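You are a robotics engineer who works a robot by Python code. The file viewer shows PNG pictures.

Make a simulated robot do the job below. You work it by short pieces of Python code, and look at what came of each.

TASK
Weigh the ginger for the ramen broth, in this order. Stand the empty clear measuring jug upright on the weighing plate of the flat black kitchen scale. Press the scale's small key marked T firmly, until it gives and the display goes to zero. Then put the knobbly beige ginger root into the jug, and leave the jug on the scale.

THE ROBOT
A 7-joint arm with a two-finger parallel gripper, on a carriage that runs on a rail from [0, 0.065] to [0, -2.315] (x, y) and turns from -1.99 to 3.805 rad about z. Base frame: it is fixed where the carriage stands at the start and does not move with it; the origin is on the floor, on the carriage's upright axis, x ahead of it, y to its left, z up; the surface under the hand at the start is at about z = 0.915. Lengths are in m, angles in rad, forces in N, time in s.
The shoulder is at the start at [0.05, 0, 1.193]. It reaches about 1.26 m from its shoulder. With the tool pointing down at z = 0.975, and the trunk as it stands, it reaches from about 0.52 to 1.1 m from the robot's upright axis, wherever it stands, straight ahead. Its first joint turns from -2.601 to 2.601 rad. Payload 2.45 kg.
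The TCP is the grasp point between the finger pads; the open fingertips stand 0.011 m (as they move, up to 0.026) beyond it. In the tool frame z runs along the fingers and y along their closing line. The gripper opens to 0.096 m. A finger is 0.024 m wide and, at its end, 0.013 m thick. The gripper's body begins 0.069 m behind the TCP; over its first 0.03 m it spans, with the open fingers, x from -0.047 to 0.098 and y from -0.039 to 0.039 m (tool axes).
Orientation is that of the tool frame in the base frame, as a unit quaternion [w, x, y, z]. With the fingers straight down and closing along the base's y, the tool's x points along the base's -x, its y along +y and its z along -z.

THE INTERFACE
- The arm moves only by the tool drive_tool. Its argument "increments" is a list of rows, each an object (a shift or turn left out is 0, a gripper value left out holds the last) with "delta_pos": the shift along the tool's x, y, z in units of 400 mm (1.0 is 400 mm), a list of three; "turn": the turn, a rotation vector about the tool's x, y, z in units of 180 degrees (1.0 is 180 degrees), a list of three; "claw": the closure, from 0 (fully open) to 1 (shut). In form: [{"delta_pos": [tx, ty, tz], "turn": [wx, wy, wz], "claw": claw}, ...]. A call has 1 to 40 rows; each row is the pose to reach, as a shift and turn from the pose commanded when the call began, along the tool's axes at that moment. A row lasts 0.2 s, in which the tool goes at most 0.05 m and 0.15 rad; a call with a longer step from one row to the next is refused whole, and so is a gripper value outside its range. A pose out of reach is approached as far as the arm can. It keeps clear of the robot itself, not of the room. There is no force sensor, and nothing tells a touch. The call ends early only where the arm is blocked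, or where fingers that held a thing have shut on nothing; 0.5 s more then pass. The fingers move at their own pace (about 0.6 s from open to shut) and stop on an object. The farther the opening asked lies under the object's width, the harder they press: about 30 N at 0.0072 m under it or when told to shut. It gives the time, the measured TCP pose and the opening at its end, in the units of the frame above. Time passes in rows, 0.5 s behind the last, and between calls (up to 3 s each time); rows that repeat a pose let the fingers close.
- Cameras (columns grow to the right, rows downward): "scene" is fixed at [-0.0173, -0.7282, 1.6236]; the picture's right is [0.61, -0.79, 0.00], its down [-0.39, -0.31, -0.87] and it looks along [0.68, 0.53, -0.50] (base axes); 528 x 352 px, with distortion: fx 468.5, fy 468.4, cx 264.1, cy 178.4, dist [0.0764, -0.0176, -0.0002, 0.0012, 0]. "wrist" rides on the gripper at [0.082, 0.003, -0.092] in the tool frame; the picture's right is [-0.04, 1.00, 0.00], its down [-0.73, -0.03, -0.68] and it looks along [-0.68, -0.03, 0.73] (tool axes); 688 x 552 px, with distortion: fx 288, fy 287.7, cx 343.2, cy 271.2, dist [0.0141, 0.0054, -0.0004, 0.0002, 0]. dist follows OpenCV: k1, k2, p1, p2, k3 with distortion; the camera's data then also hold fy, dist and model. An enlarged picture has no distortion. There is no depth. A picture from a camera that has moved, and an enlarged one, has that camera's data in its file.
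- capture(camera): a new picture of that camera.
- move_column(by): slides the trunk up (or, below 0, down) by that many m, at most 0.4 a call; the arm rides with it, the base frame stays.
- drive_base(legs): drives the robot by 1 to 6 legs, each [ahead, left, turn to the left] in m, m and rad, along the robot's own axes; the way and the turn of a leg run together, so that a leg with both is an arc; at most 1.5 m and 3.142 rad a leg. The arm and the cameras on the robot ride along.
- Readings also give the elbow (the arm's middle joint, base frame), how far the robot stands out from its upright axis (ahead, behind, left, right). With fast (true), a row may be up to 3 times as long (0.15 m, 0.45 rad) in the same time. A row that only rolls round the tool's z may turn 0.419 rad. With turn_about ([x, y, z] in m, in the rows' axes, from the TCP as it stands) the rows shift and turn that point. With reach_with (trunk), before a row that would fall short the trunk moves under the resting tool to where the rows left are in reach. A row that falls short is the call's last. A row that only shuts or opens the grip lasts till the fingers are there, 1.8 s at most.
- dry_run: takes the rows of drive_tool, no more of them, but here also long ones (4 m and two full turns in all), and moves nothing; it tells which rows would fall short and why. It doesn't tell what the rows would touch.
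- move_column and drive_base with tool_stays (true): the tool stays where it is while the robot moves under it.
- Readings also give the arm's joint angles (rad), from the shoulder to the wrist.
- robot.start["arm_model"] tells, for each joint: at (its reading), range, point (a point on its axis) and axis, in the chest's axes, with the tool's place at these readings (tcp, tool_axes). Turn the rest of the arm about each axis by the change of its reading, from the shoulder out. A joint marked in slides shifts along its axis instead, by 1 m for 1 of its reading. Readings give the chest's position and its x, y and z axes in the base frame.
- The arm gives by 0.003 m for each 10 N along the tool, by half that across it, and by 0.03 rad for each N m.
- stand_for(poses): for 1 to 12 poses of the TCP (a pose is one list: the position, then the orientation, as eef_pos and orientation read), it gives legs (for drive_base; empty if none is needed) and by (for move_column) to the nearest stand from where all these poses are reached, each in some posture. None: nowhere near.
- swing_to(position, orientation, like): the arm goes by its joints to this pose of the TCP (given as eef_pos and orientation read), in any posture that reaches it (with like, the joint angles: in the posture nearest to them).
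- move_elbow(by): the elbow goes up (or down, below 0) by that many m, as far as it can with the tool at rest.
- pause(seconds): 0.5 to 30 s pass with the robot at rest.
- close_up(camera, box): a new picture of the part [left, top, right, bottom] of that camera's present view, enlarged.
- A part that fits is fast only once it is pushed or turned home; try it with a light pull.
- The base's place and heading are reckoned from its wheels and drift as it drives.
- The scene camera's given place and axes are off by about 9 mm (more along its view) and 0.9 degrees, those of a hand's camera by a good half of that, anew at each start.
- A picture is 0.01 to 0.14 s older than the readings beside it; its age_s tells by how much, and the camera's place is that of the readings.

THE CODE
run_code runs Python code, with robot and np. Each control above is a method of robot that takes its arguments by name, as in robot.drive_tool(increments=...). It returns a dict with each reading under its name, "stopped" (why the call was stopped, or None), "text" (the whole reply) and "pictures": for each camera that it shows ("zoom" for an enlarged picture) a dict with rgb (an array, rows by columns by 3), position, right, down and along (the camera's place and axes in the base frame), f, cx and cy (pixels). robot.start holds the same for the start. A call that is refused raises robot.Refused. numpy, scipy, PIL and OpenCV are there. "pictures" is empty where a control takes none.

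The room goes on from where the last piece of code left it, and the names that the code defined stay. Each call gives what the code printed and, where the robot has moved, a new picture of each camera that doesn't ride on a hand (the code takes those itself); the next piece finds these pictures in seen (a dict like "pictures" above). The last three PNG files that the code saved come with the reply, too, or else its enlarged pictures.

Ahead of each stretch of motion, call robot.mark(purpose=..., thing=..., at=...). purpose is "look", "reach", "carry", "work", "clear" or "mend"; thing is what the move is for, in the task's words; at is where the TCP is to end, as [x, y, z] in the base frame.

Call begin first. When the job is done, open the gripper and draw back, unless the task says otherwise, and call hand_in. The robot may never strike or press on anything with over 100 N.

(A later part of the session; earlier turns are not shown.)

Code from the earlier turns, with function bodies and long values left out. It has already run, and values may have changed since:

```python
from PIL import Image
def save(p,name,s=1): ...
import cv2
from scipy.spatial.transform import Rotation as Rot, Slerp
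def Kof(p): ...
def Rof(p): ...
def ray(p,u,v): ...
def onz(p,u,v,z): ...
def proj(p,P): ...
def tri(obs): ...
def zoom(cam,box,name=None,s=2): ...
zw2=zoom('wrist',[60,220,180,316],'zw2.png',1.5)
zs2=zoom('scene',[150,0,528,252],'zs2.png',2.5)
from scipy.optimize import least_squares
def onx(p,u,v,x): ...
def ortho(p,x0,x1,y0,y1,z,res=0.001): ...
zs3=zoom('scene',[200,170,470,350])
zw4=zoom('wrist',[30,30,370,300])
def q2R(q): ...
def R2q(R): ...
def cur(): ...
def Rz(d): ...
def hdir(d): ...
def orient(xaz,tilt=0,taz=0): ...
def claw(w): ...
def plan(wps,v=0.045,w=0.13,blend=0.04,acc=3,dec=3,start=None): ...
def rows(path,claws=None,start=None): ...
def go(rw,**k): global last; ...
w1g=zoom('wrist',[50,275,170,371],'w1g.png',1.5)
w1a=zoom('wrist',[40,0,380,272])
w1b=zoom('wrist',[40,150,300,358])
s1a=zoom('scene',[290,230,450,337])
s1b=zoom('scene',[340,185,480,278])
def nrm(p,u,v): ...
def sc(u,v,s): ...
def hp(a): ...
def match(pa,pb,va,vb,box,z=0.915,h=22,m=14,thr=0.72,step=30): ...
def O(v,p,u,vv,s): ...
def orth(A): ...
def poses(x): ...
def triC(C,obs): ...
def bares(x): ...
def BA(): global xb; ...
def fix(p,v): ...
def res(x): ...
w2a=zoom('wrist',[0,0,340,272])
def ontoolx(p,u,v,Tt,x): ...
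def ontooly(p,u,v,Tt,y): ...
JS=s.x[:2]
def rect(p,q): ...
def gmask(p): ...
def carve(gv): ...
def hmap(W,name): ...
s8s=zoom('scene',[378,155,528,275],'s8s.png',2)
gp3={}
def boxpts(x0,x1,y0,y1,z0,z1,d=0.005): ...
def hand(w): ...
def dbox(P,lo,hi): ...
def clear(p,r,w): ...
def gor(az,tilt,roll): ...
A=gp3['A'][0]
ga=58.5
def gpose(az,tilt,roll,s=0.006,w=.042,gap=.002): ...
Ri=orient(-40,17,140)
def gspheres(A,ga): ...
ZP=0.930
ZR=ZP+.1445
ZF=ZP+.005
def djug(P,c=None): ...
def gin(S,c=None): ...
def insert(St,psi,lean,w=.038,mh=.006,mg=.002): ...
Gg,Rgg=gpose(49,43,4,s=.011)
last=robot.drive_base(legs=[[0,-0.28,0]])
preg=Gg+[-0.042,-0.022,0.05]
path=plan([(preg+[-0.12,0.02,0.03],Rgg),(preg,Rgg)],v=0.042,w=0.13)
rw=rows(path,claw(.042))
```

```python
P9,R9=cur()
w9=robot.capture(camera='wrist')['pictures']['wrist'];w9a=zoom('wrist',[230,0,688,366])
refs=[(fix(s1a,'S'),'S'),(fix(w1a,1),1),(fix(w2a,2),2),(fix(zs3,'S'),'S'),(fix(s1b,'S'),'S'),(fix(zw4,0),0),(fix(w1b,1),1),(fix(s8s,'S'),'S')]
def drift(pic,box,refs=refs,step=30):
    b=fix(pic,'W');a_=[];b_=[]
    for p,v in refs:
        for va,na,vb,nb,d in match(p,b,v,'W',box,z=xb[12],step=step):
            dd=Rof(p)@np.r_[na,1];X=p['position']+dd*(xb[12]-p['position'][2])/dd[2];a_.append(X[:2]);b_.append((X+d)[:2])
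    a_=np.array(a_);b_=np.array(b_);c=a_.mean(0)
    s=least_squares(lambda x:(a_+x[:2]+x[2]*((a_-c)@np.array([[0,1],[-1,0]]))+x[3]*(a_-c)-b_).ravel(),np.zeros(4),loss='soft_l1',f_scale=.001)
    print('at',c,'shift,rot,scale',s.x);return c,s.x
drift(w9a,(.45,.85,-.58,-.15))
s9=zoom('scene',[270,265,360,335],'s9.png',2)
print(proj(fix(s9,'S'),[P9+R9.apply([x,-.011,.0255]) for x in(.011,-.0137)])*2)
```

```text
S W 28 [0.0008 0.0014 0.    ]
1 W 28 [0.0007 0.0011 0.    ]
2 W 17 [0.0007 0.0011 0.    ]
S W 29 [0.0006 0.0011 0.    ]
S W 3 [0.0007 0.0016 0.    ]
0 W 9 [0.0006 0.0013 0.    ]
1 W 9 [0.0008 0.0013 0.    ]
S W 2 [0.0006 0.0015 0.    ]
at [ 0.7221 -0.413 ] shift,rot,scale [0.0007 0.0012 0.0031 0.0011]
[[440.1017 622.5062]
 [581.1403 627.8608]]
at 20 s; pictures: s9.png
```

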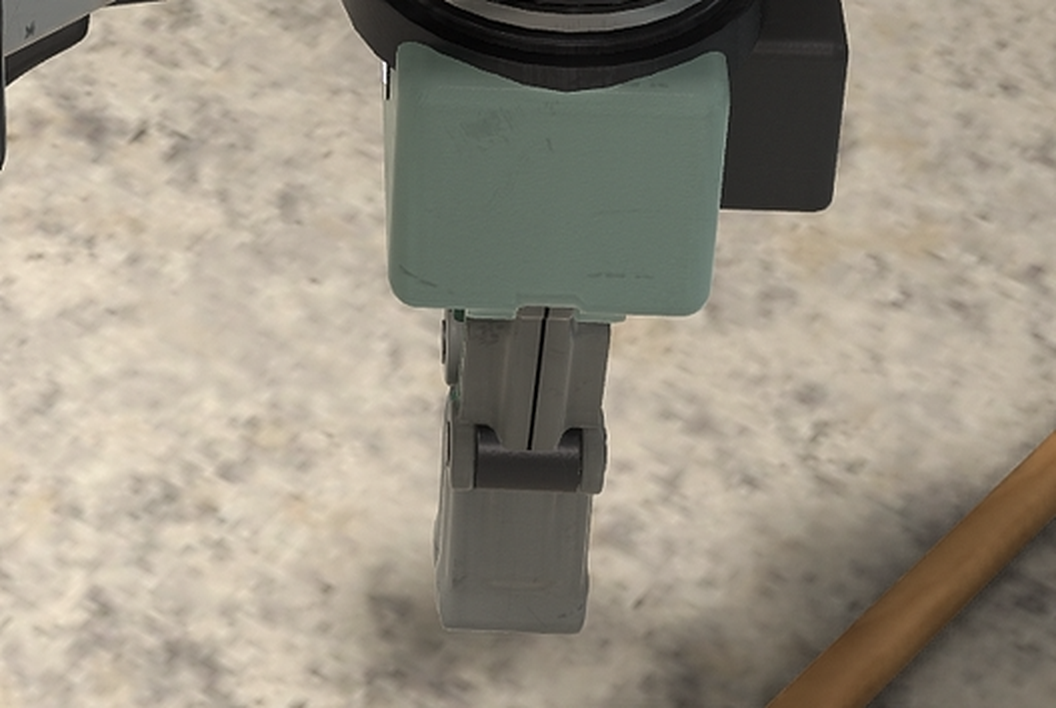

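```python
go(rw)
P10,R10=cur()
w10=robot.capture(camera='wrist')['pictures']['wrist'];save(w10,'w10.png',1.5)
w10g=zoom('wrist',[215,0,495,224],'w10g.png',1.5)
s10=zoom('scene',[350,140,528,270],'s10.png',2)
```

```text
t: 23.9
eef_pos: [0.9669, -0.5322, 0.9948]
orientation: [-0.121, 0.841, 0.399, 0.346]
gripper_width: 0.0423
joint angles: [0.41, 1.525, 0.215, 0.215, 0.723, -1.283, 1.714]
elbow: [0.7707, -0.5969, 1.158]
joints allow a turn about the tool's z of: [1.222, -4.712]
trunk travel left (down, up): [-0.698, 0.012]
robot x, y, heading: [0.0005, -0.2803, -0.007]
stands out: [1.011, 0.267, 0.552, 2.249]
chest position: [0.0003, -0.2765, 1.1918]
chest axes: [[1.0, -0.0052, 0.0], [0.0052, 1.0, 0.0], [0.0, 0.0, 1.0]]
at 24 s; pictures: scene, w10.png, w10g.png, s10.png
```

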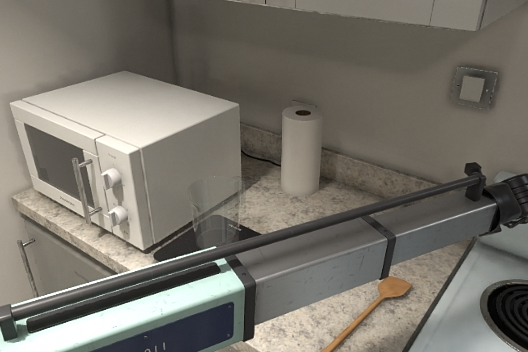

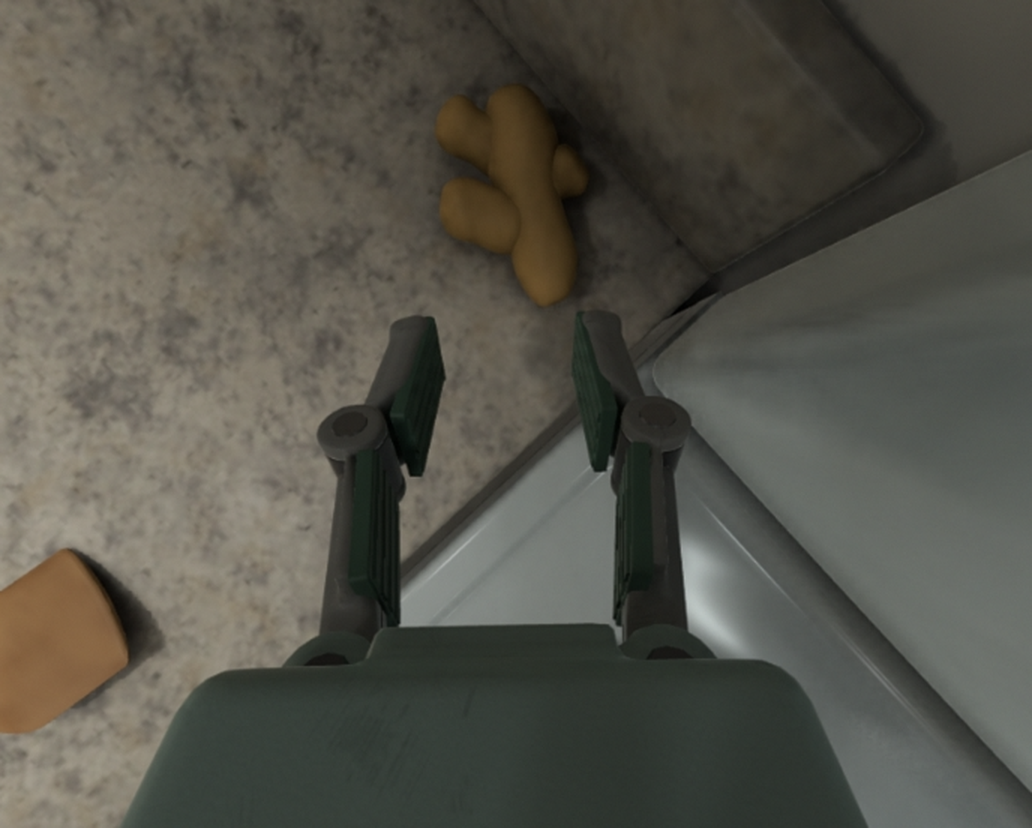

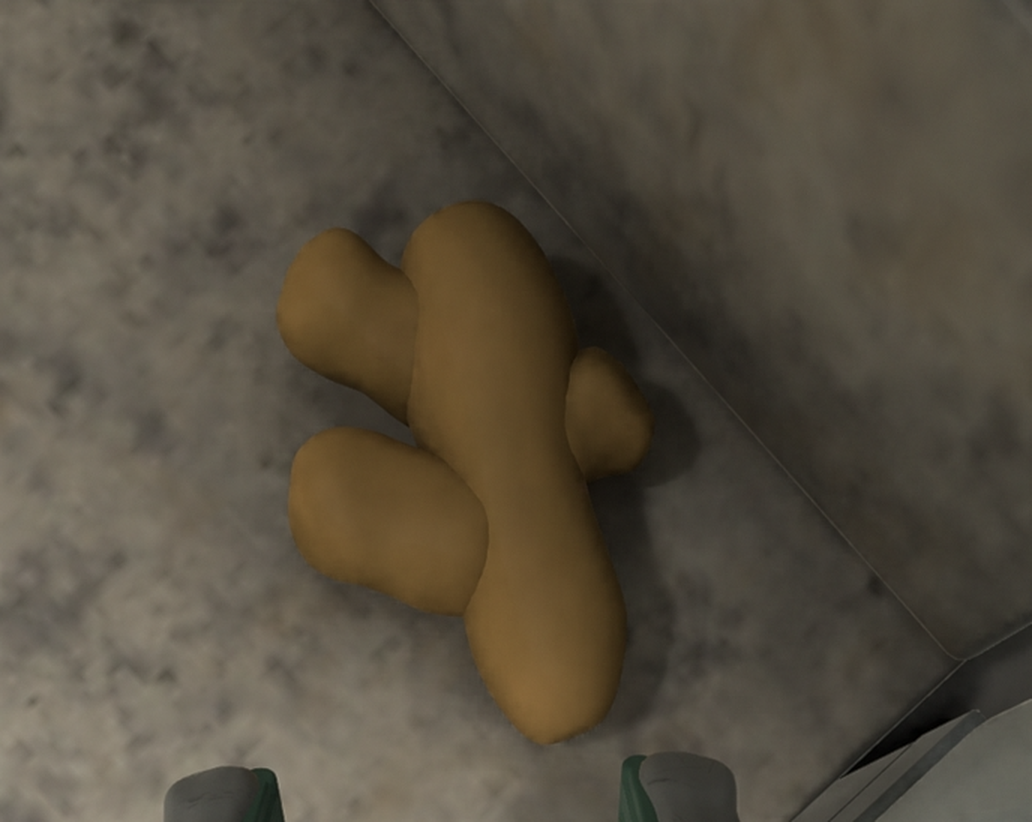

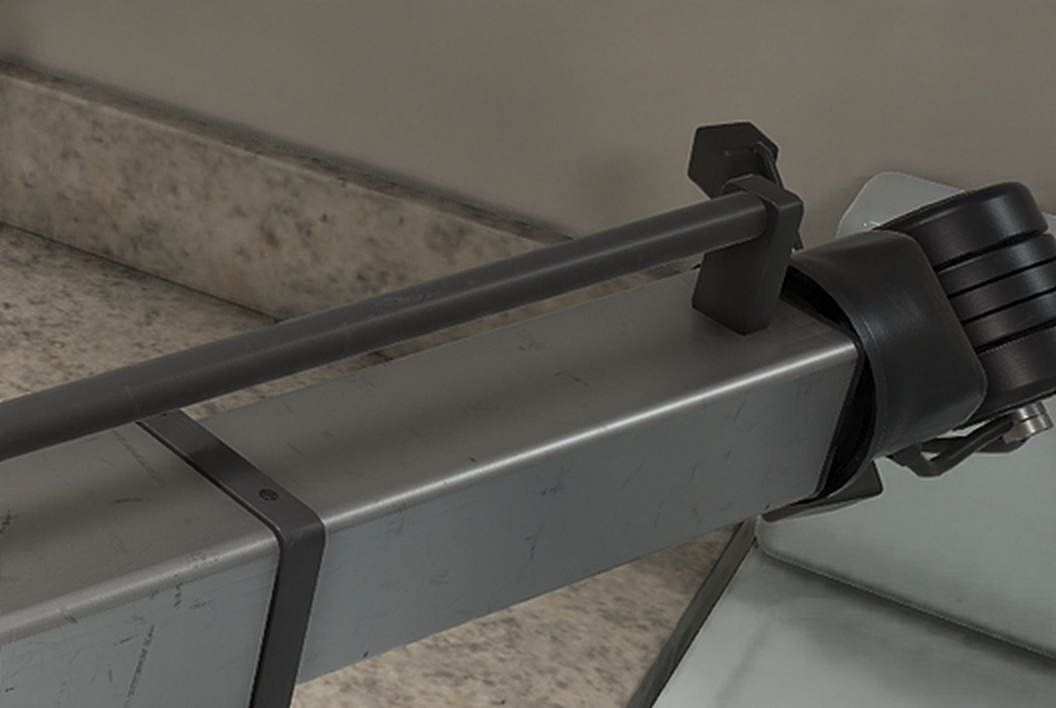

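```python
w10a=zoom('wrist',[0,0,460,368])
cd,xd=drift(w10a,(.78,1.12,-.6,-.2),step=20)
b=fix(w10g,'W');bw=fix(w10,'W')
print('splash corner',onz(b,*sc(961,661,1.5),xb[12]),'was 1.0847,-0.5583')
print('panel foot',[onz(bw,*sc(u,v,1.5),.916) for u,v in[(653,372),(662,398),(700,440),(1020,800),(715,297)]])
def gplot(poses_,name='gp.png',pic=None,zc=.925):
    x0,x1,y0,y1=.97,1.09,-.56,-.41;rs=.00015
    im=(ortho(pic or b,x0,x1,y0,y1,zc,rs)*1.6).clip(0,255).astype(np.uint8).copy()
    px=lambda P:(int((y1-P[1])/rs),int((x1-P[0])/rs))
    for x in np.arange(.98,1.09,.01): cv2.line(im,px([x,y0]),px([x,y1]),(90,90,90));cv2.putText(im,'%.2f'%x,px([x,y1]),0,.45,(255,255,255))
    for y in np.arange(-.55,-.41,.01): cv2.line(im,px([x0,y]),px([x1,y]),(90,90,90));cv2.putText(im,'%.2f'%y,px([x1-.002,y]),0,.4,(255,255,255))
    for p,r,w,col in poses_:
        for sg in(-1,1):
            F=p+r.apply(boxpts(-.012,.012,sg*w/2,sg*(w/2+.012),-.015,.026,.0007));F=F[abs(F[:,2]-zc)<.0006]
            if len(F): cv2.polylines(im,[cv2.convexHull(np.array([px(f) for f in F]))],True,col,1)
    Image.fromarray(im).save(name)
gplot([(Gg,Rgg,.042,(0,255,0)),(Gg,Rgg,.026,(255,0,0))])
```

```text
S W 23 [0.0014 0.002  0.    ]
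1 W 7 [0.0013 0.0017 0.    ]
2 W 0 None
S W 51 [0.0011 0.0018 0.    ]
S W 49 [0.0012 0.0021 0.    ]
0 W 50 [0.0012 0.0018 0.    ]
1 W 32 [0.0012 0.0019 0.    ]
S W 51 [0.0012 0.0021 0.    ]
at [ 0.9207 -0.4155] shift,rot,scale [ 0.0012  0.002   0.002  -0.0017]
splash corner [ 1.0848 -0.5558  0.9121] was 1.0847,-0.5583
panel foot [array([ 1.0299, -0.5703,  0.916 ]), array([ 1.0248, -0.5821,  0.916 ]), array([ 1.0248, -0.6087,  0.916 ]), array([ 1.0206, -0.8324,  0.916 ]), array([ 1.0752, -0.5642,  0.916 ])]
at 24 s; pictures: gp.png
```

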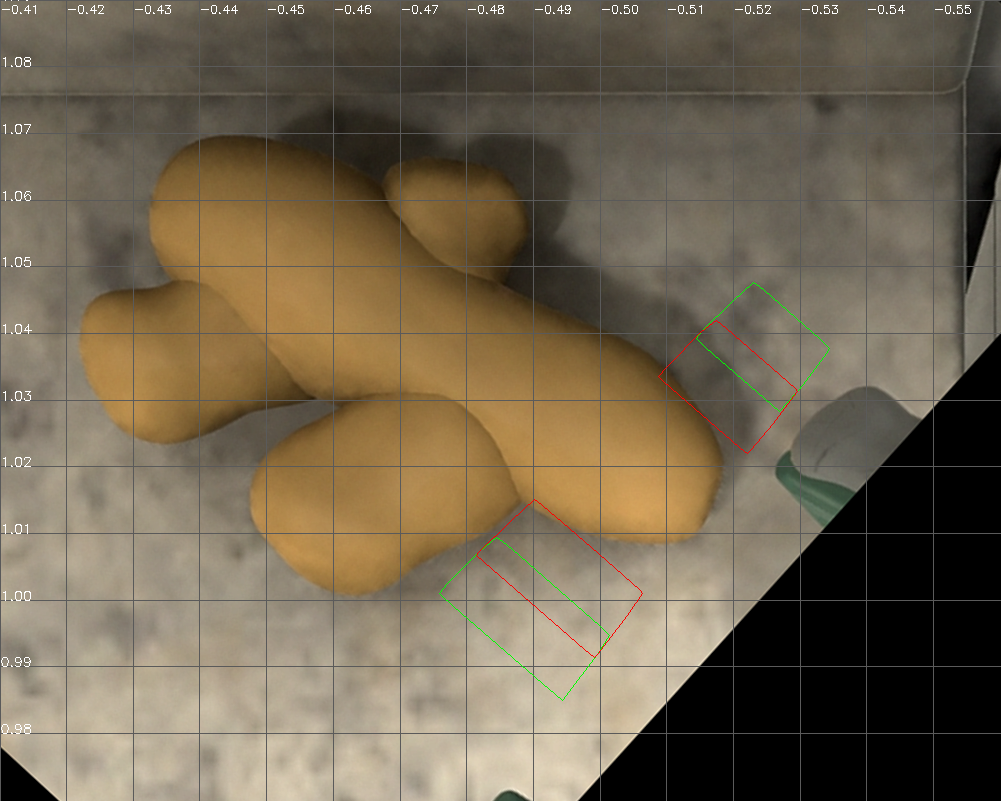

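```python
m=gmask(w10g).astype(np.uint8);cn=max(cv2.findContours(m,cv2.RETR_EXTERNAL,cv2.CHAIN_APPROX_NONE)[0],key=len)[:,0]
OL=np.array([onz(b,u,v,.925) for u,v in cn]);A2=A+[.001,.002,0]
azg=51
s_=(OL-A2)@hdir(azg);t_=(OL-A2)@hdir(azg+90)
for s in np.arange(-.01,.03,.002):
    k=abs(s_-s)<.0004
    if k.any(): print(round(s,3),round(t_[k].min(),4),round(t_[k].max(),4))
def clear(p,r,w):
    H=np.vstack(list(hand(w).values()));P=p+r.apply(H);wr=(p+r.apply([0,0,-.217]))[None]
    pan=([1.026,-1.3,.9],[1.11,-.565,1.095]);panr=([1.038,-1.3,.9],[1.11,-.577,1.083])
    return np.array([dbox(P,*pan),dbox(P,*panr)-.012,dbox(P,[1.084,-.56,.9],[1.2,0,1.002]),1.103-P[:,0].max(),P[:,2].min()-xb[12]])
def gpose2(az,tilt,roll,sf,t,w=.04,gap=.002):
    "tip edge crosses the ginger's mid height at s=sf"
    r=gor(az,tilt,roll);c=A2+hdir(azg)*sf+hdir(azg+90)*t
    p=c-r.apply([0,0,.026]);xt=r.apply([1,0,0]);p=p+xt*(gap-clear(p,r,w)[4])/xt[2];return p,r
for a_ in[(51,43,4),(51,43,6),(49,43,4),(51,38,5),(51,35,5)]:
    p,r=gpose2(*a_,.0115,.001);print(a_,p,clear(p,r,.04),r.inv().apply(A2+hdir(azg)*.0115-p))
p,r=gpose2(51,40,5,.0115,.001);gplot([(p,r,.04,(0,255,0)),(p,r,.027,(255,0,0))])
```

```text
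-0.008 -0.0033 0.0048
-0.006 -0.0075 0.007
-0.004 -0.0095 0.0085
-0.002 -0.0104 0.01
0.0 -0.0114 0.0109
0.002 -0.012 0.0119
0.004 -0.0124 0.0128
0.006 -0.0131 0.0138
0.008 -0.0135 0.0142
0.01 -0.0136 0.0146
0.012 -0.0137 0.015
0.014 -0.0138 0.0156
0.016 -0.0134 0.0235
0.018 -0.013 0.0273
0.02 -0.0126 0.0319
0.022 -0.0119 0.0384
0.024 -0.0115 0.0414
0.026 -0.0111 0.0426
0.028 -0.0104 0.0438
(51, 43, 4) [ 1.0112 -0.5135  0.9428] [0.0066 0.0107 0.0325 0.0515 0.002 ] [0.0017 0.001  0.0261]
(51, 43, 6) [ 1.0113 -0.5123  0.9436] [0.0081 0.012  0.0323 0.0513 0.002 ] [0.0004 0.001  0.0261]
(49, 43, 4) [ 1.0108 -0.513   0.9428] [0.0076 0.0116 0.0331 0.0521 0.002 ] [0.0017 0.001  0.0261]
(51, 38, 5) [ 1.0116 -0.5124  0.9439] [0.0084 0.012  0.0326 0.0516 0.002 ] [0.0025 0.001  0.0261]
(51, 35, 5) [ 1.0116 -0.5123  0.9441] [0.009  0.0123 0.0328 0.0518 0.002 ] [0.0035 0.001  0.0261]
at 24 s; pictures: gp.png
```

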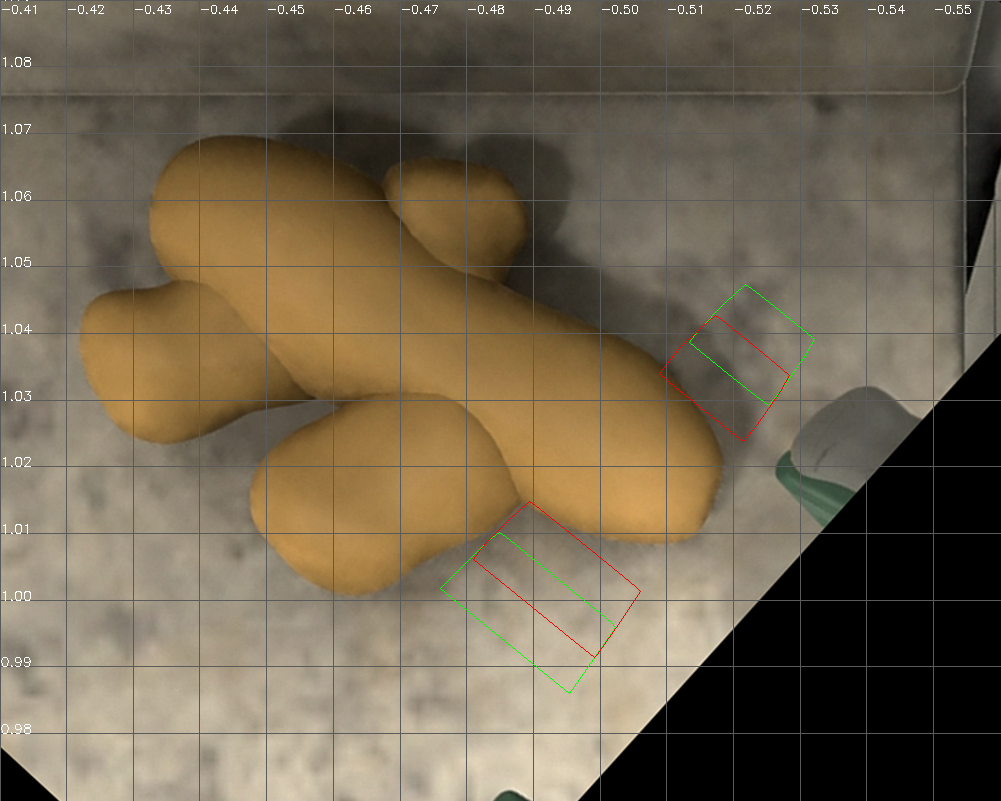

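```python
Gg,Rgg=gpose2(50,42,4,.0115,.0015,gap=.0025)
mid=Gg-Rgg.apply([0,0,.025])+[0,0,.004]+hdir(140)*.002
path=plan([(mid,Rgg),(Gg,Rgg)],v=0.02,blend=0.012,acc=2,dec=3)
for p,r in path: print(p,clear(p,r,.042))
robot.mark(purpose='reach',thing='ginger root',at=Gg.tolist())
go(rows(path,claw(.042)))
P11,R11=cur();print(P11-Gg,(R11*Rgg.inv()).as_rotvec(),clear(P11,R11,.042))
w11=robot.capture(camera='wrist')['pictures']['wrist'];save(w11,'w11.png',1.5)
w11g=zoom('wrist',[190,40,500,288],'w11g.png',1.5)
w11a=zoom('wrist',[0,0,460,368])
cd,xd=drift(w11a,(.82,1.12,-.6,-.25),refs=[(fix(w10a,'W'),'w10'),(fix(s8s,'S'),'S')],step=15)
gplot([(P11,R11,.042,(0,255,0)),(P11,R11,.027,(255,0,0))],pic=fix(w11g,'W'))
```

```text
[ 0.9716 -0.5308  0.9904] [0.0267 0.0302 0.0715 0.0905 0.0495]
[ 0.983  -0.5274  0.9797] [0.0174 0.0223 0.0602 0.0792 0.0389]
[ 0.9959 -0.5231  0.9669] [0.0096 0.0146 0.0473 0.0663 0.026 ]
[ 1.0045 -0.5176  0.9544] [0.0059 0.0108 0.0387 0.0577 0.0135]
[ 1.0092 -0.5138  0.9464] [0.0066 0.0106 0.0339 0.0529 0.0055]
[ 1.011  -0.5124  0.9434] [0.007  0.011  0.0322 0.0512 0.0025]
t: 25.6
eef_pos: [1.013, -0.5155, 0.9441]
orientation: [-0.125, 0.84, 0.404, 0.341]
gripper_width: 0.0423
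joint angles: [0.375, 1.473, 0.236, 0.236, 0.724, -1.236, 1.702]
elbow: [0.8202, -0.5857, 1.1117]
joints allow a turn about the tool's z of: [1.222, -4.712]
trunk travel left (down, up): [-0.698, 0.012]
robot x, y, heading: [0.0005, -0.2803, -0.007]
stands out: [1.057, 0.267, 0.553, 2.249]
chest position: [0.0, -0.2766, 1.1919]
chest axes: [[1.0, -0.0053, 0.0003], [0.0053, 1.0, 0.0], [-0.0003, 0.0, 1.0]]
[ 0.002  -0.0031  0.0007] [ 0.0086 -0.0017 -0.001 ] [0.0034 0.0073 0.0302 0.0492 0.0034]
w10 W 34 [-0.0018  0.0007  0.    ]
S W 28 [-0.0005  0.003   0.    ]
at [ 0.9739 -0.42  ] shift,rot,scale [-0.0014  0.0017 -0.0078 -0.01  ]
at 26 s; pictures: scene, w11.png, w11g.png, gp.png
```

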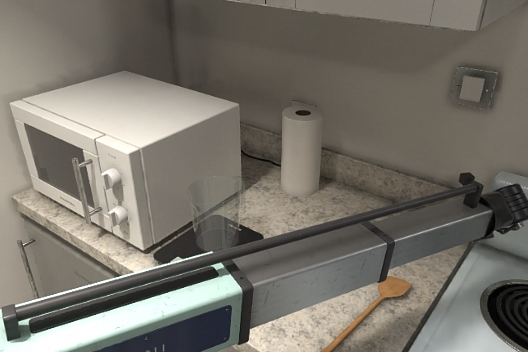

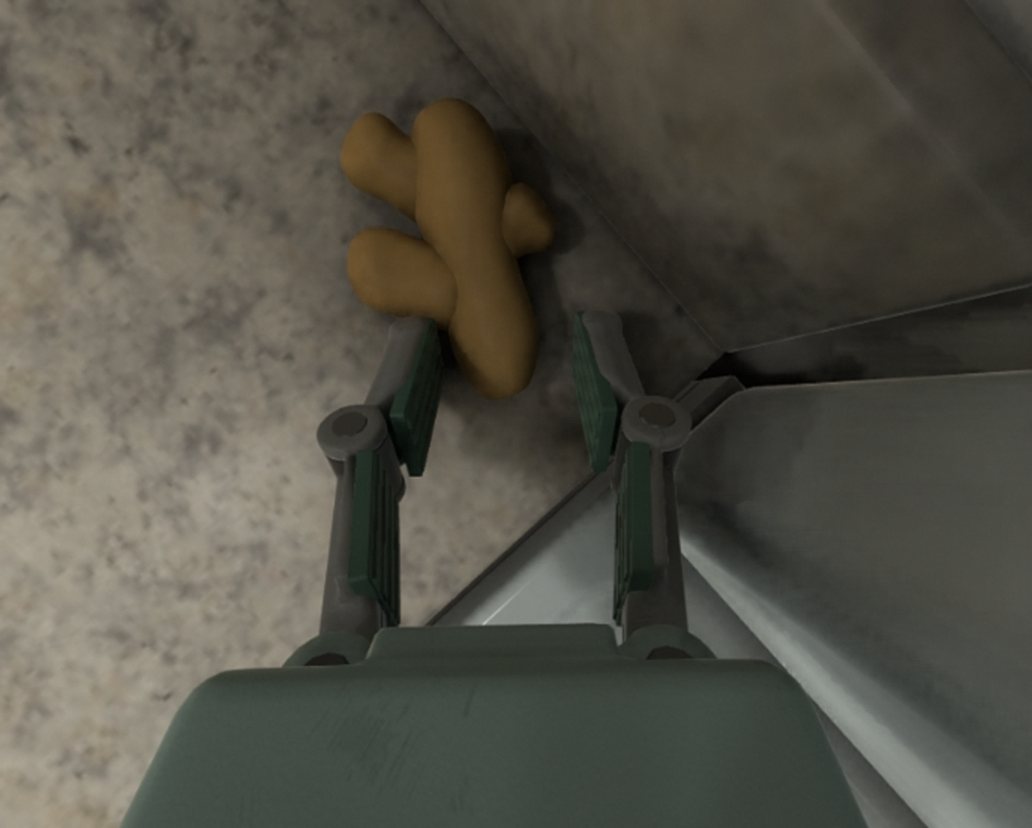

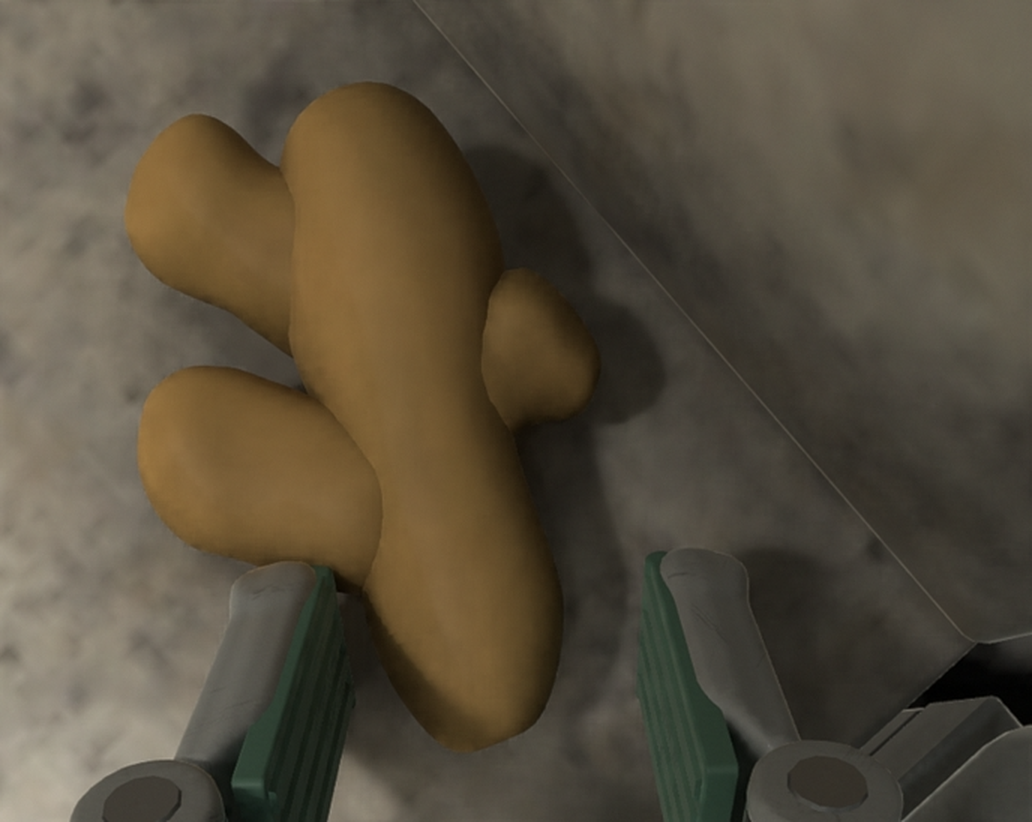

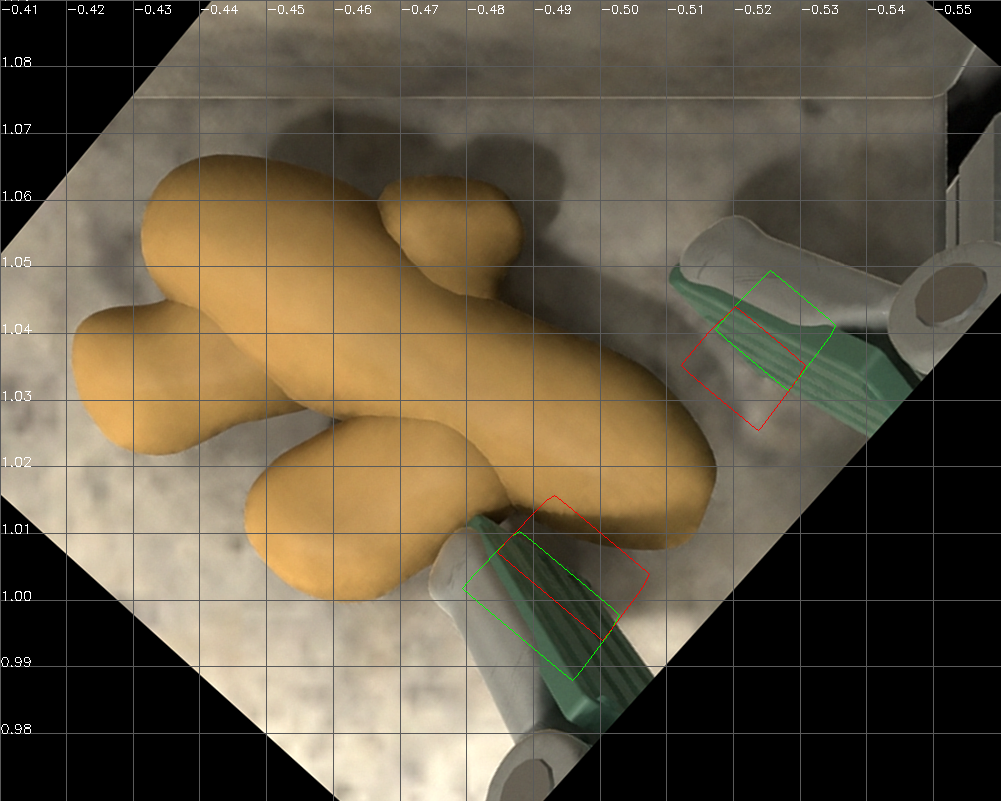

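```python
def locate(pic,Pt,Rt,box,rf,step=12):
    b=fix(pic,'W');X=[];n=[]
    for p,v in rf:
        for va,na,vb,nb,d in match(p,b,v,'W',box,z=xb[12],step=step,h=18,m=10):
            dd=Rof(p)@np.r_[na,1];X.append(p['position']+dd*(xb[12]-p['position'][2])/dd[2]);n.append(nb)
    X=np.array(X);n=np.array(n)
    def f(x):
        N=Rot.from_rotvec(x[3:]);t=Pt+x[:3]+N.apply(b['position']-Pt);R=N.as_matrix()@Rof(b);c=(X-t)@R
        return np.r_[((c[:,:2]-n*c[:,2:])/.0005).ravel(),x[:3]/.005,x[3:]/.006]
    s=least_squares(f,np.zeros(6),loss='soft_l1',x_scale=.003);print(s.x,np.sqrt(np.mean(s.fun**2)));return Pt+s.x[:3],Rot.from_rotvec(s.x[3:])*Rt
rf=[(fix(s8s,'S'),'S'),(fix(zw2,0),0),(fix(w1g,1),1),(fix(s1b,'S'),'S')]
for pic,Pt,Rt in[(w10a,P10,R10),(w11a,P11,R11)]:
    p,r=locate(pic,Pt,Rt,(.82,1.12,-.6,-.25),rf);print(p,clear(p+[.001,.002,0],r,.042))
b11=fix(w11g,'W')
for u,v,x in[(330,568,.012),(648,552,.012),(355,697,-.012),(637,687,-.012)]:
    q=ontoolx(b11,*sc(u,v,1.5),(P11,R11),x);print(q,P11+R11.apply(q))
for u,v in[(366,592),(565,610),(470,750),(300,562)]: print(R11.inv().apply(onz(b11,*sc(u,v,1.5),.925)-P11))
```

```text
S W 160 [0.0012 0.0022 0.    ]
0 W 58 [0.0009 0.0019 0.    ]
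1 W 4 [0.0011 0.002  0.    ]
S W 153 [0.0012 0.0022 0.    ]
[-0.0007 -0.0021  0.0008 -0.003   0.0028  0.0006] 2.1271583524365947
[ 0.9662 -0.5343  0.9956] [0.0305 0.0336 0.0759 0.0949 0.0547]
S W 56 [-0.0005  0.003   0.    ]
0 W 43 [-0.0008  0.0026  0.    ]
1 W 5 [-0.0005  0.0028  0.    ]
S W 55 [-0.0005  0.003   0.    ]
[ 0.0008 -0.0032  0.0001  0.0023  0.0021  0.0006] 0.4321727111598098
[ 1.0138 -0.5187  0.9442] [0.0021 0.0054 0.0284 0.0474 0.0035]
[ 0.012  -0.0212  0.0223] [ 1.0126 -0.4839  0.9343]
[0.012  0.0209 0.0236] [ 1.0454 -0.5104  0.9362]
[-0.012  -0.0217  0.0249] [ 1.0029 -0.4966  0.9162]
[-0.012   0.0209  0.0252] [ 1.0355 -0.5238  0.9188]
[ 0.0043 -0.0181  0.0283]
[0.0007 0.0101 0.0275]
[-0.0132 -0.0041  0.0135]
[ 0.008  -0.0272  0.0308]
at 26 s; pictures: none, as the robot has not moved
```

```python
G2=P11+R11.apply([0,-0.004,0])+hdir(50)*0.002+[0,0,-0.001]
go(rows([(G2,R11),(G2,R11)],[claw(.038),1.0]))
P12,R12=cur();print(P12-G2)
w12g=zoom('wrist',[190,40,500,288],'w12g.png',1.5)
```

```text
t: 26.6
eef_pos: [1.012, -0.5116, 0.9435]
orientation: [-0.127, 0.839, 0.405, 0.34]
gripper_width: 0.0233
joint angles: [0.372, 1.473, 0.234, 0.234, 0.723, -1.237, 1.705]
elbow: [0.8184, -0.5833, 1.1124]
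joints allow a turn about the tool's z of: [1.222, -4.712]
trunk travel left (down, up): [-0.698, 0.012]
robot x, y, heading: [0.0005, -0.2803, -0.007]
stands out: [1.048, 0.267, 0.553, 2.249]
chest position: [-0.0001, -0.2766, 1.1918]
chest axes: [[1.0, -0.0052, 0.0004], [0.0052, 1.0, 0.0], [-0.0004, 0.0, 1.0]]
[ 0.0008 -0.0002  0.0007]
at 27 s; pictures: scene, w12g.png
```

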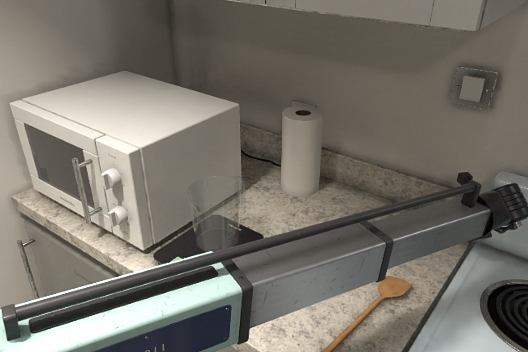

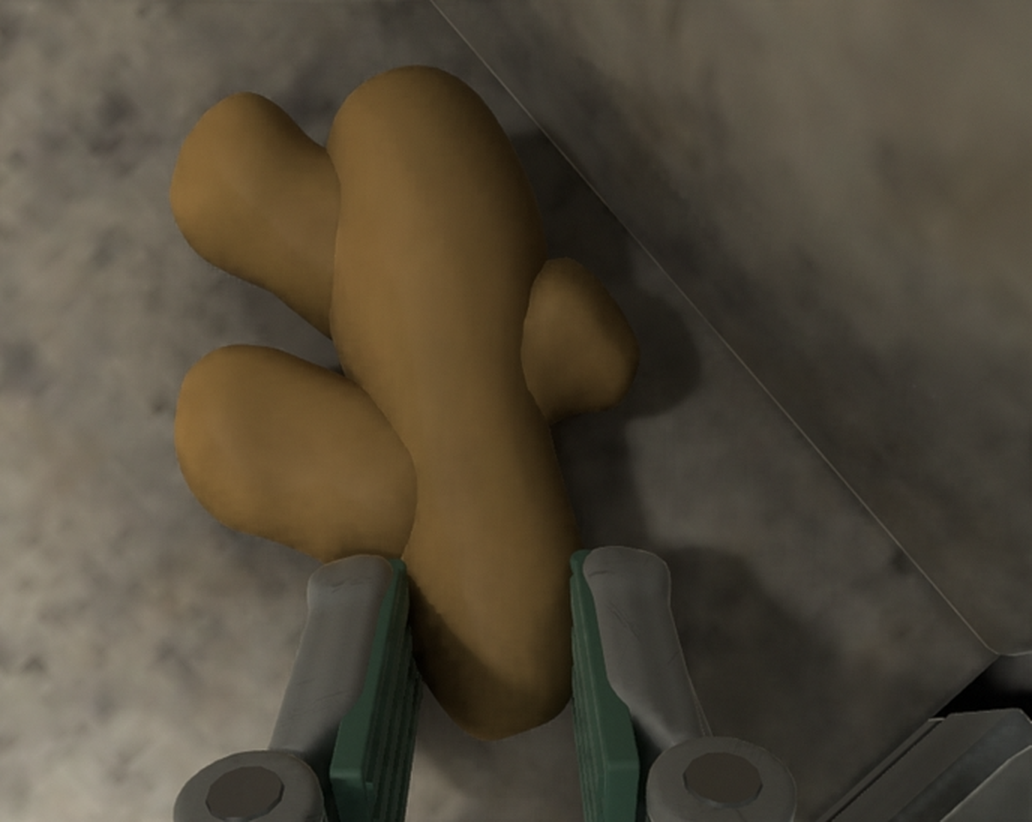

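```python
robot.mark(purpose='carry',thing='ginger root',at=[float(JS[0]),float(JS[1]),1.025])
path=plan([(G2+[-0.009,0.0,0.016],R11)],v=0.01,acc=2,dec=1.5,start=(G2,R11))
go(rows(path,1.0,start=(G2,R11)))
P13,R13=cur();print(P13-G2)
w13g=zoom('wrist',[190,40,500,288],'w13g.png',1.5)
```

```text
t: 28.2
eef_pos: [1.0004, -0.5114, 0.9561]
orientation: [-0.125, 0.84, 0.405, 0.339]
gripper_width: 0.0229
joint angles: [0.374, 1.487, 0.229, 0.229, 0.716, -1.248, 1.712]
elbow: [0.8065, -0.5794, 1.1272]
joints allow a turn about the tool's z of: [1.222, -4.712]
trunk travel left (down, up): [-0.698, 0.012]
robot x, y, heading: [0.0005, -0.2803, -0.007]
stands out: [1.037, 0.267, 0.552, 2.249]
chest position: [0.0004, -0.2765, 1.1918]
chest axes: [[1.0, -0.0052, -0.0001], [0.0052, 1.0, 0.0], [0.0001, 0.0, 1.0]]
[-0.0108 -0.      0.0133]
at 28 s; pictures: scene, w13g.png
```

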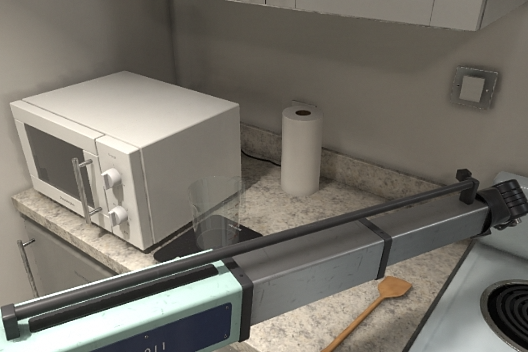

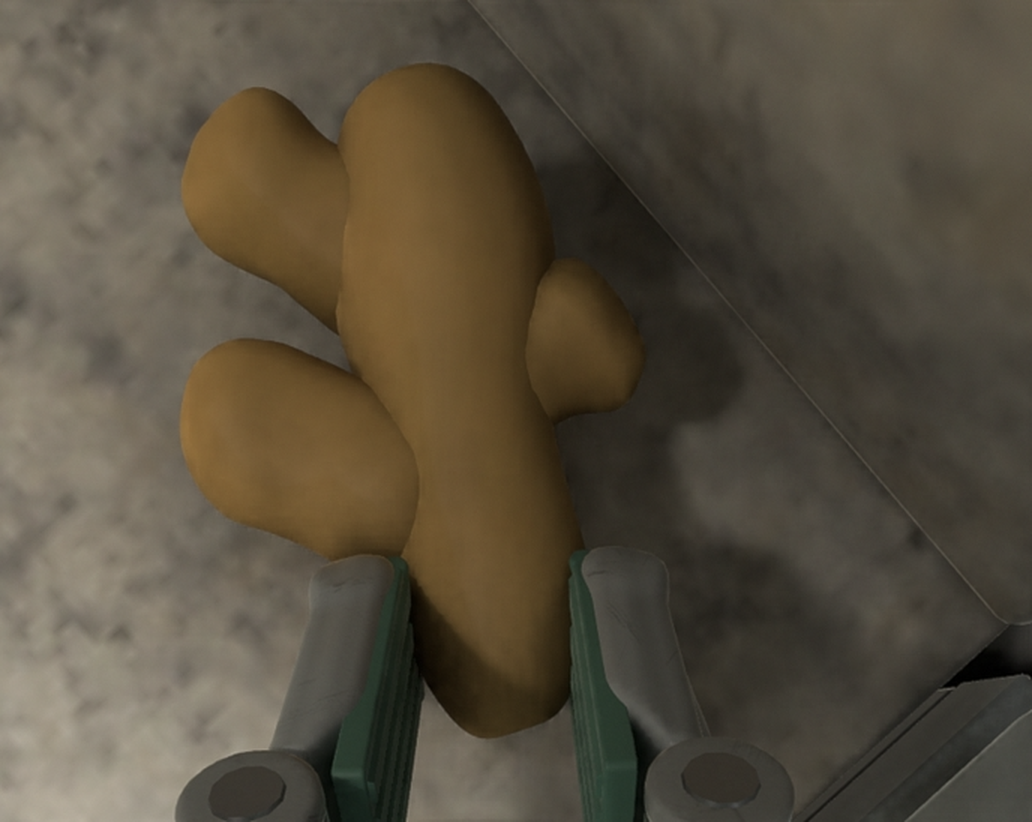

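```python
def cen(p):
    m=gmask(p);ys_,xs_=np.nonzero(m);return np.array([xs_.mean(),ys_.mean(),m.sum(),ys_.min(),ys_.max()])
w13h=zoom('wrist',[190,40,500,288])
print(cen(w11g),cen(w12g),cen(w13g),cen(w13h),sep='\n')
b13=fix(w13h,'W');zc=.925+P13[2]-P12[2]
St=[]
for u,v,rp in[(495,665,72),(495,570,90),(470,440,88),(445,300,105),(442,210,100),(428,148,85),(262,420,82),(270,455,78),(350,470,85),(255,185,75),(255,145,58),(595,360,50),(570,300,42)]:
    X=onz(b13,*sc(u,v,1.5),zc);St.append(np.r_[R13.inv().apply(X-P13),rp/1.5/b13['f']*np.dot(X-b13['position'],b13['along'])])
St=np.array(St);print(St)
JS0=JS.copy();JS=JS0+[0.0003,0.0012]
for lean in(10,15,20,25):
    bb=insert(St,-40,lean,w=.034);print(lean,None if bb is None else (np.array(bb[1:6]),bb[6]))
```

```text
[  246.0379   261.2232 86571.        55.       500.    ]
[  269.6388   245.639  84368.        44.       493.    ]
[  273.7006   244.2052 83792.        43.       491.    ]
[  273.6678   244.0343 83747.        43.       491.    ]
[[-0.0027  0.0017  0.0227  0.0103]
 [ 0.0074  0.0021  0.0319  0.0129]
 [ 0.0213 -0.0009  0.0443  0.0126]
 [ 0.0362 -0.0038  0.0575  0.015 ]
 [ 0.0456 -0.0038  0.0661  0.0142]
 [ 0.0522 -0.0055  0.0719  0.0121]
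 [ 0.025  -0.0302  0.0451  0.0116]
 [ 0.0213 -0.0292  0.0418  0.0111]
 [ 0.0191 -0.018   0.0408  0.0121]
 [ 0.0495 -0.03    0.0673  0.0106]
 [ 0.0536 -0.0298  0.0711  0.0082]
 [ 0.0288  0.0174  0.0527  0.0072]
 [ 0.0353  0.0141  0.0583  0.006 ]]
10 (array([ 0.    , -0.016 , -0.002 ,  0.0072,  0.0026]), array([ 0.6218, -0.0776,  1.027 ]))
15 (array([ 0.    , -0.01  , -0.004 ,  0.0092,  0.0046]), array([ 0.6251, -0.083 ,  1.03  ]))
20 (array([ 0.    , -0.006 , -0.004 ,  0.0105,  0.0064]), array([ 0.6282, -0.0856,  1.0325]))
25 (array([ 0.    , -0.01  ,  0.    ,  0.0109,  0.007 ]), array([ 0.6277, -0.08  ,  1.0343]))
at 28 s; pictures: 101_zoom.png
```

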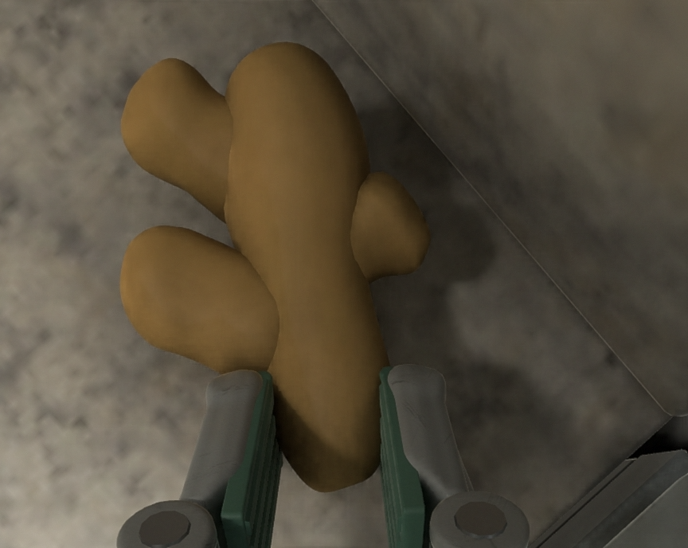

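```python
a=fix(zs2,'S');e=onx(a,*sc(1314,17,2.5),1.104);print('cab back',e,'front',onz(a,*sc(1143,110,2.5),e[2]),onz(a,*sc(285,2,2.5),e[2]))
psi=190;lean=22
bb=insert(St,psi,lean,w=.034);print(bb)
Pin=bb[6];Rin=orient(psi,lean,psi+180)
Pab=Pin+[0,0,0.152]
sl=Slerp([0,1],Rot.concatenate([R13,Rin]))
path=plan([(P13+[-0.05,0.005,0.03],R13),([0.76,-0.33,1.12],sl(.55)),(Pab+[0.015,-0.075,0.025],sl(.95)),(Pab,Rin)],v=0.036,w=0.125,blend=0.04)
Hh=np.vstack(list(hand(.024).values()))
for p,r in path:
    wr=p+r.apply([0,0,-.217]);S=p+r.apply(St[:,:3])
    print(p,'panel %.3f cab %.3f mw %.3f jug hand %.3f ginger %.3f gz %.3f'%(clear(p,r,.024)[0],dbox(wr[None],[.76,-.54,1.43],[1.2,1,2.2])-.07,dbox(p+r.apply(Hh),[.49,.022,.9],[.86,.5,1.19]),djug(p+r.apply(Hh)).min(),(djug(S)-St[:,3]).min(),(S[:,2]-St[:,3]).min()))
rw=rows(path,1.0);print(len(rw),robot.dry_run(increments=rows(path+[(Pin,Rin)],1.0))['text'])
```

```text
cab back [ 1.104  -0.526   1.4448] front [ 0.7995 -0.5186  1.4448] [ 0.7742 -0.0292  1.4448]
(np.float64(0.004952149228423979), np.float64(0.0), np.float64(-0.007999999999999972), np.float64(-0.002), np.float64(0.011221752002841886), np.float64(0.006952149228423979), array([ 0.6429, -0.083 ,  1.0333]))
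[ 0.9933 -0.5107  0.9604] panel 0.027 cab 0.248 mw 0.516 jug hand 0.460 ginger 0.455 gz 0.927
[ 0.9761 -0.509   0.9707] panel 0.043 cab 0.238 mw 0.510 jug hand 0.448 ginger 0.441 gz 0.937
[ 0.9531 -0.5021  0.985 ] panel 0.065 cab 0.221 mw 0.499 jug hand 0.429 ginger 0.416 gz 0.951
[ 0.9326 -0.4898  0.9986] panel 0.089 cab 0.203 mw 0.484 jug hand 0.407 ginger 0.388 gz 0.963
[ 0.9156 -0.4741  1.0106] panel 0.109 cab 0.185 mw 0.460 jug hand 0.381 ginger 0.358 gz 0.972
[ 0.8986 -0.4584  1.0225] panel 0.130 cab 0.167 mw 0.438 jug hand 0.352 ginger 0.330 gz 0.980
[ 0.8816 -0.4427  1.0345] panel 0.148 cab 0.151 mw 0.418 jug hand 0.324 ginger 0.303 gz 0.987
[ 0.8647 -0.427   1.0464] panel 0.168 cab 0.135 mw 0.399 jug hand 0.298 ginger 0.277 gz 0.994
[ 0.8477 -0.4113  1.0583] panel 0.191 cab 0.120 mw 0.381 jug hand 0.274 ginger 0.252 gz 1.001
[ 0.8308 -0.3956  1.0702] panel 0.212 cab 0.104 mw 0.361 jug hand 0.253 ginger 0.228 gz 1.008
[ 0.8138 -0.3798  1.0822] panel 0.235 cab 0.089 mw 0.343 jug hand 0.234 ginger 0.207 gz 1.015
[ 0.7968 -0.3641  1.0941] panel 0.260 cab 0.076 mw 0.326 jug hand 0.219 ginger 0.187 gz 1.022
[ 0.7799 -0.3484  1.106 ] panel 0.287 cab 0.065 mw 0.310 jug hand 0.207 ginger 0.166 gz 1.030
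[ 0.7639 -0.3316  1.1178] panel 0.316 cab 0.057 mw 0.295 jug hand 0.195 ginger 0.145 gz 1.037
[ 0.7498 -0.3124  1.1291] panel 0.345 cab 0.052 mw 0.279 jug hand 0.178 ginger 0.124 gz 1.045
[ 0.7371 -0.2915  1.1402] panel 0.370 cab 0.050 mw 0.263 jug hand 0.156 ginger 0.104 gz 1.052
[ 0.7246 -0.2704  1.1513] panel 0.395 cab 0.051 mw 0.248 jug hand 0.135 ginger 0.085 gz 1.061
[ 0.7121 -0.2494  1.1623] panel 0.422 cab 0.056 mw 0.235 jug hand 0.118 ginger 0.068 gz 1.069
[ 0.6996 -0.2283  1.1734] panel 0.449 cab 0.064 mw 0.219 jug hand 0.106 ginger 0.053 gz 1.079
[ 0.6871 -0.2073  1.1845] panel 0.472 cab 0.075 mw 0.198 jug hand 0.098 ginger 0.041 gz 1.089
[ 0.6746 -0.1862  1.1955] panel 0.495 cab 0.088 mw 0.178 jug hand 0.098 ginger 0.035 gz 1.099
[ 0.663  -0.1633  1.2033] panel 0.520 cab 0.102 mw 0.157 jug hand 0.100 ginger 0.032 gz 1.106
[ 0.6538 -0.1354  1.2017] panel 0.546 cab 0.115 mw 0.130 jug hand 0.096 ginger 0.028 gz 1.104
[ 0.6477 -0.1073  1.1934] panel 0.569 cab 0.124 mw 0.100 jug hand 0.090 ginger 0.023 gz 1.095
[ 0.6442 -0.0897  1.1875] panel 0.584 cab 0.130 mw 0.081 jug hand 0.089 ginger 0.024 gz 1.089
[ 0.6429 -0.083   1.1853] panel 0.590 cab 0.132 mw 0.074 jug hand 0.088 ginger 0.027 gz 1.087
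26 every row is in reach
at 28 s; pictures: scene
```

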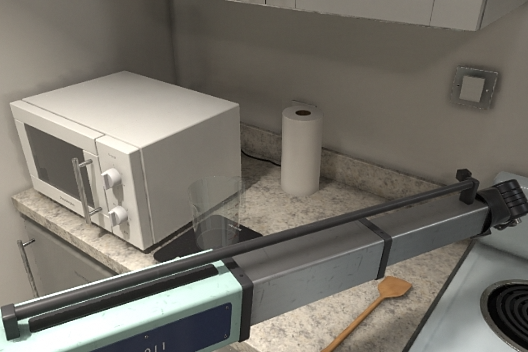

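```python
robot.mark(purpose='carry',thing='ginger root',at=Pin.tolist())
go(rw)
P14,R14=cur();print(P14-Pab,(R14*Rin.inv()).as_rotvec())
w14=robot.capture(camera='wrist')['pictures']['wrist'];save(w14,'w14.png',2)
w14g=zoom('wrist',[190,40,500,288],'w14g.png',1.5);print(cen(w13g),cen(w14g))
s14=zoom('scene',[120,100,350,290],'s14.png',2.5)
```

```text
t: 34.0
eef_pos: [0.6452, -0.0823, 1.184]
orientation: [0.191, -0.085, 0.978, 0.018]
gripper_width: 0.0229
joint angles: [-0.34, 1.908, 0.059, 0.059, -0.054, -1.527, 0.154]
elbow: [0.4775, -0.1293, 1.351]
joints allow a turn about the tool's z of: [2.793, -3.142]
trunk travel left (down, up): [-0.698, 0.012]
robot x, y, heading: [0.0005, -0.2803, -0.007]
stands out: [0.669, 0.267, 0.552, 2.249]
chest position: [0.0004, -0.2765, 1.1918]
chest axes: [[1.0, -0.0052, -0.0001], [0.0052, 1.0, 0.0], [0.0001, 0.0, 1.0]]
[ 0.0023  0.0007 -0.0013] [ 0.003  -0.0015 -0.0006]
[  273.7006   244.2052 83792.        43.       491.    ] [  273.4272   242.6087 82516.        42.       490.    ]
at 34 s; pictures: scene, w14.png, w14g.png, s14.png
```

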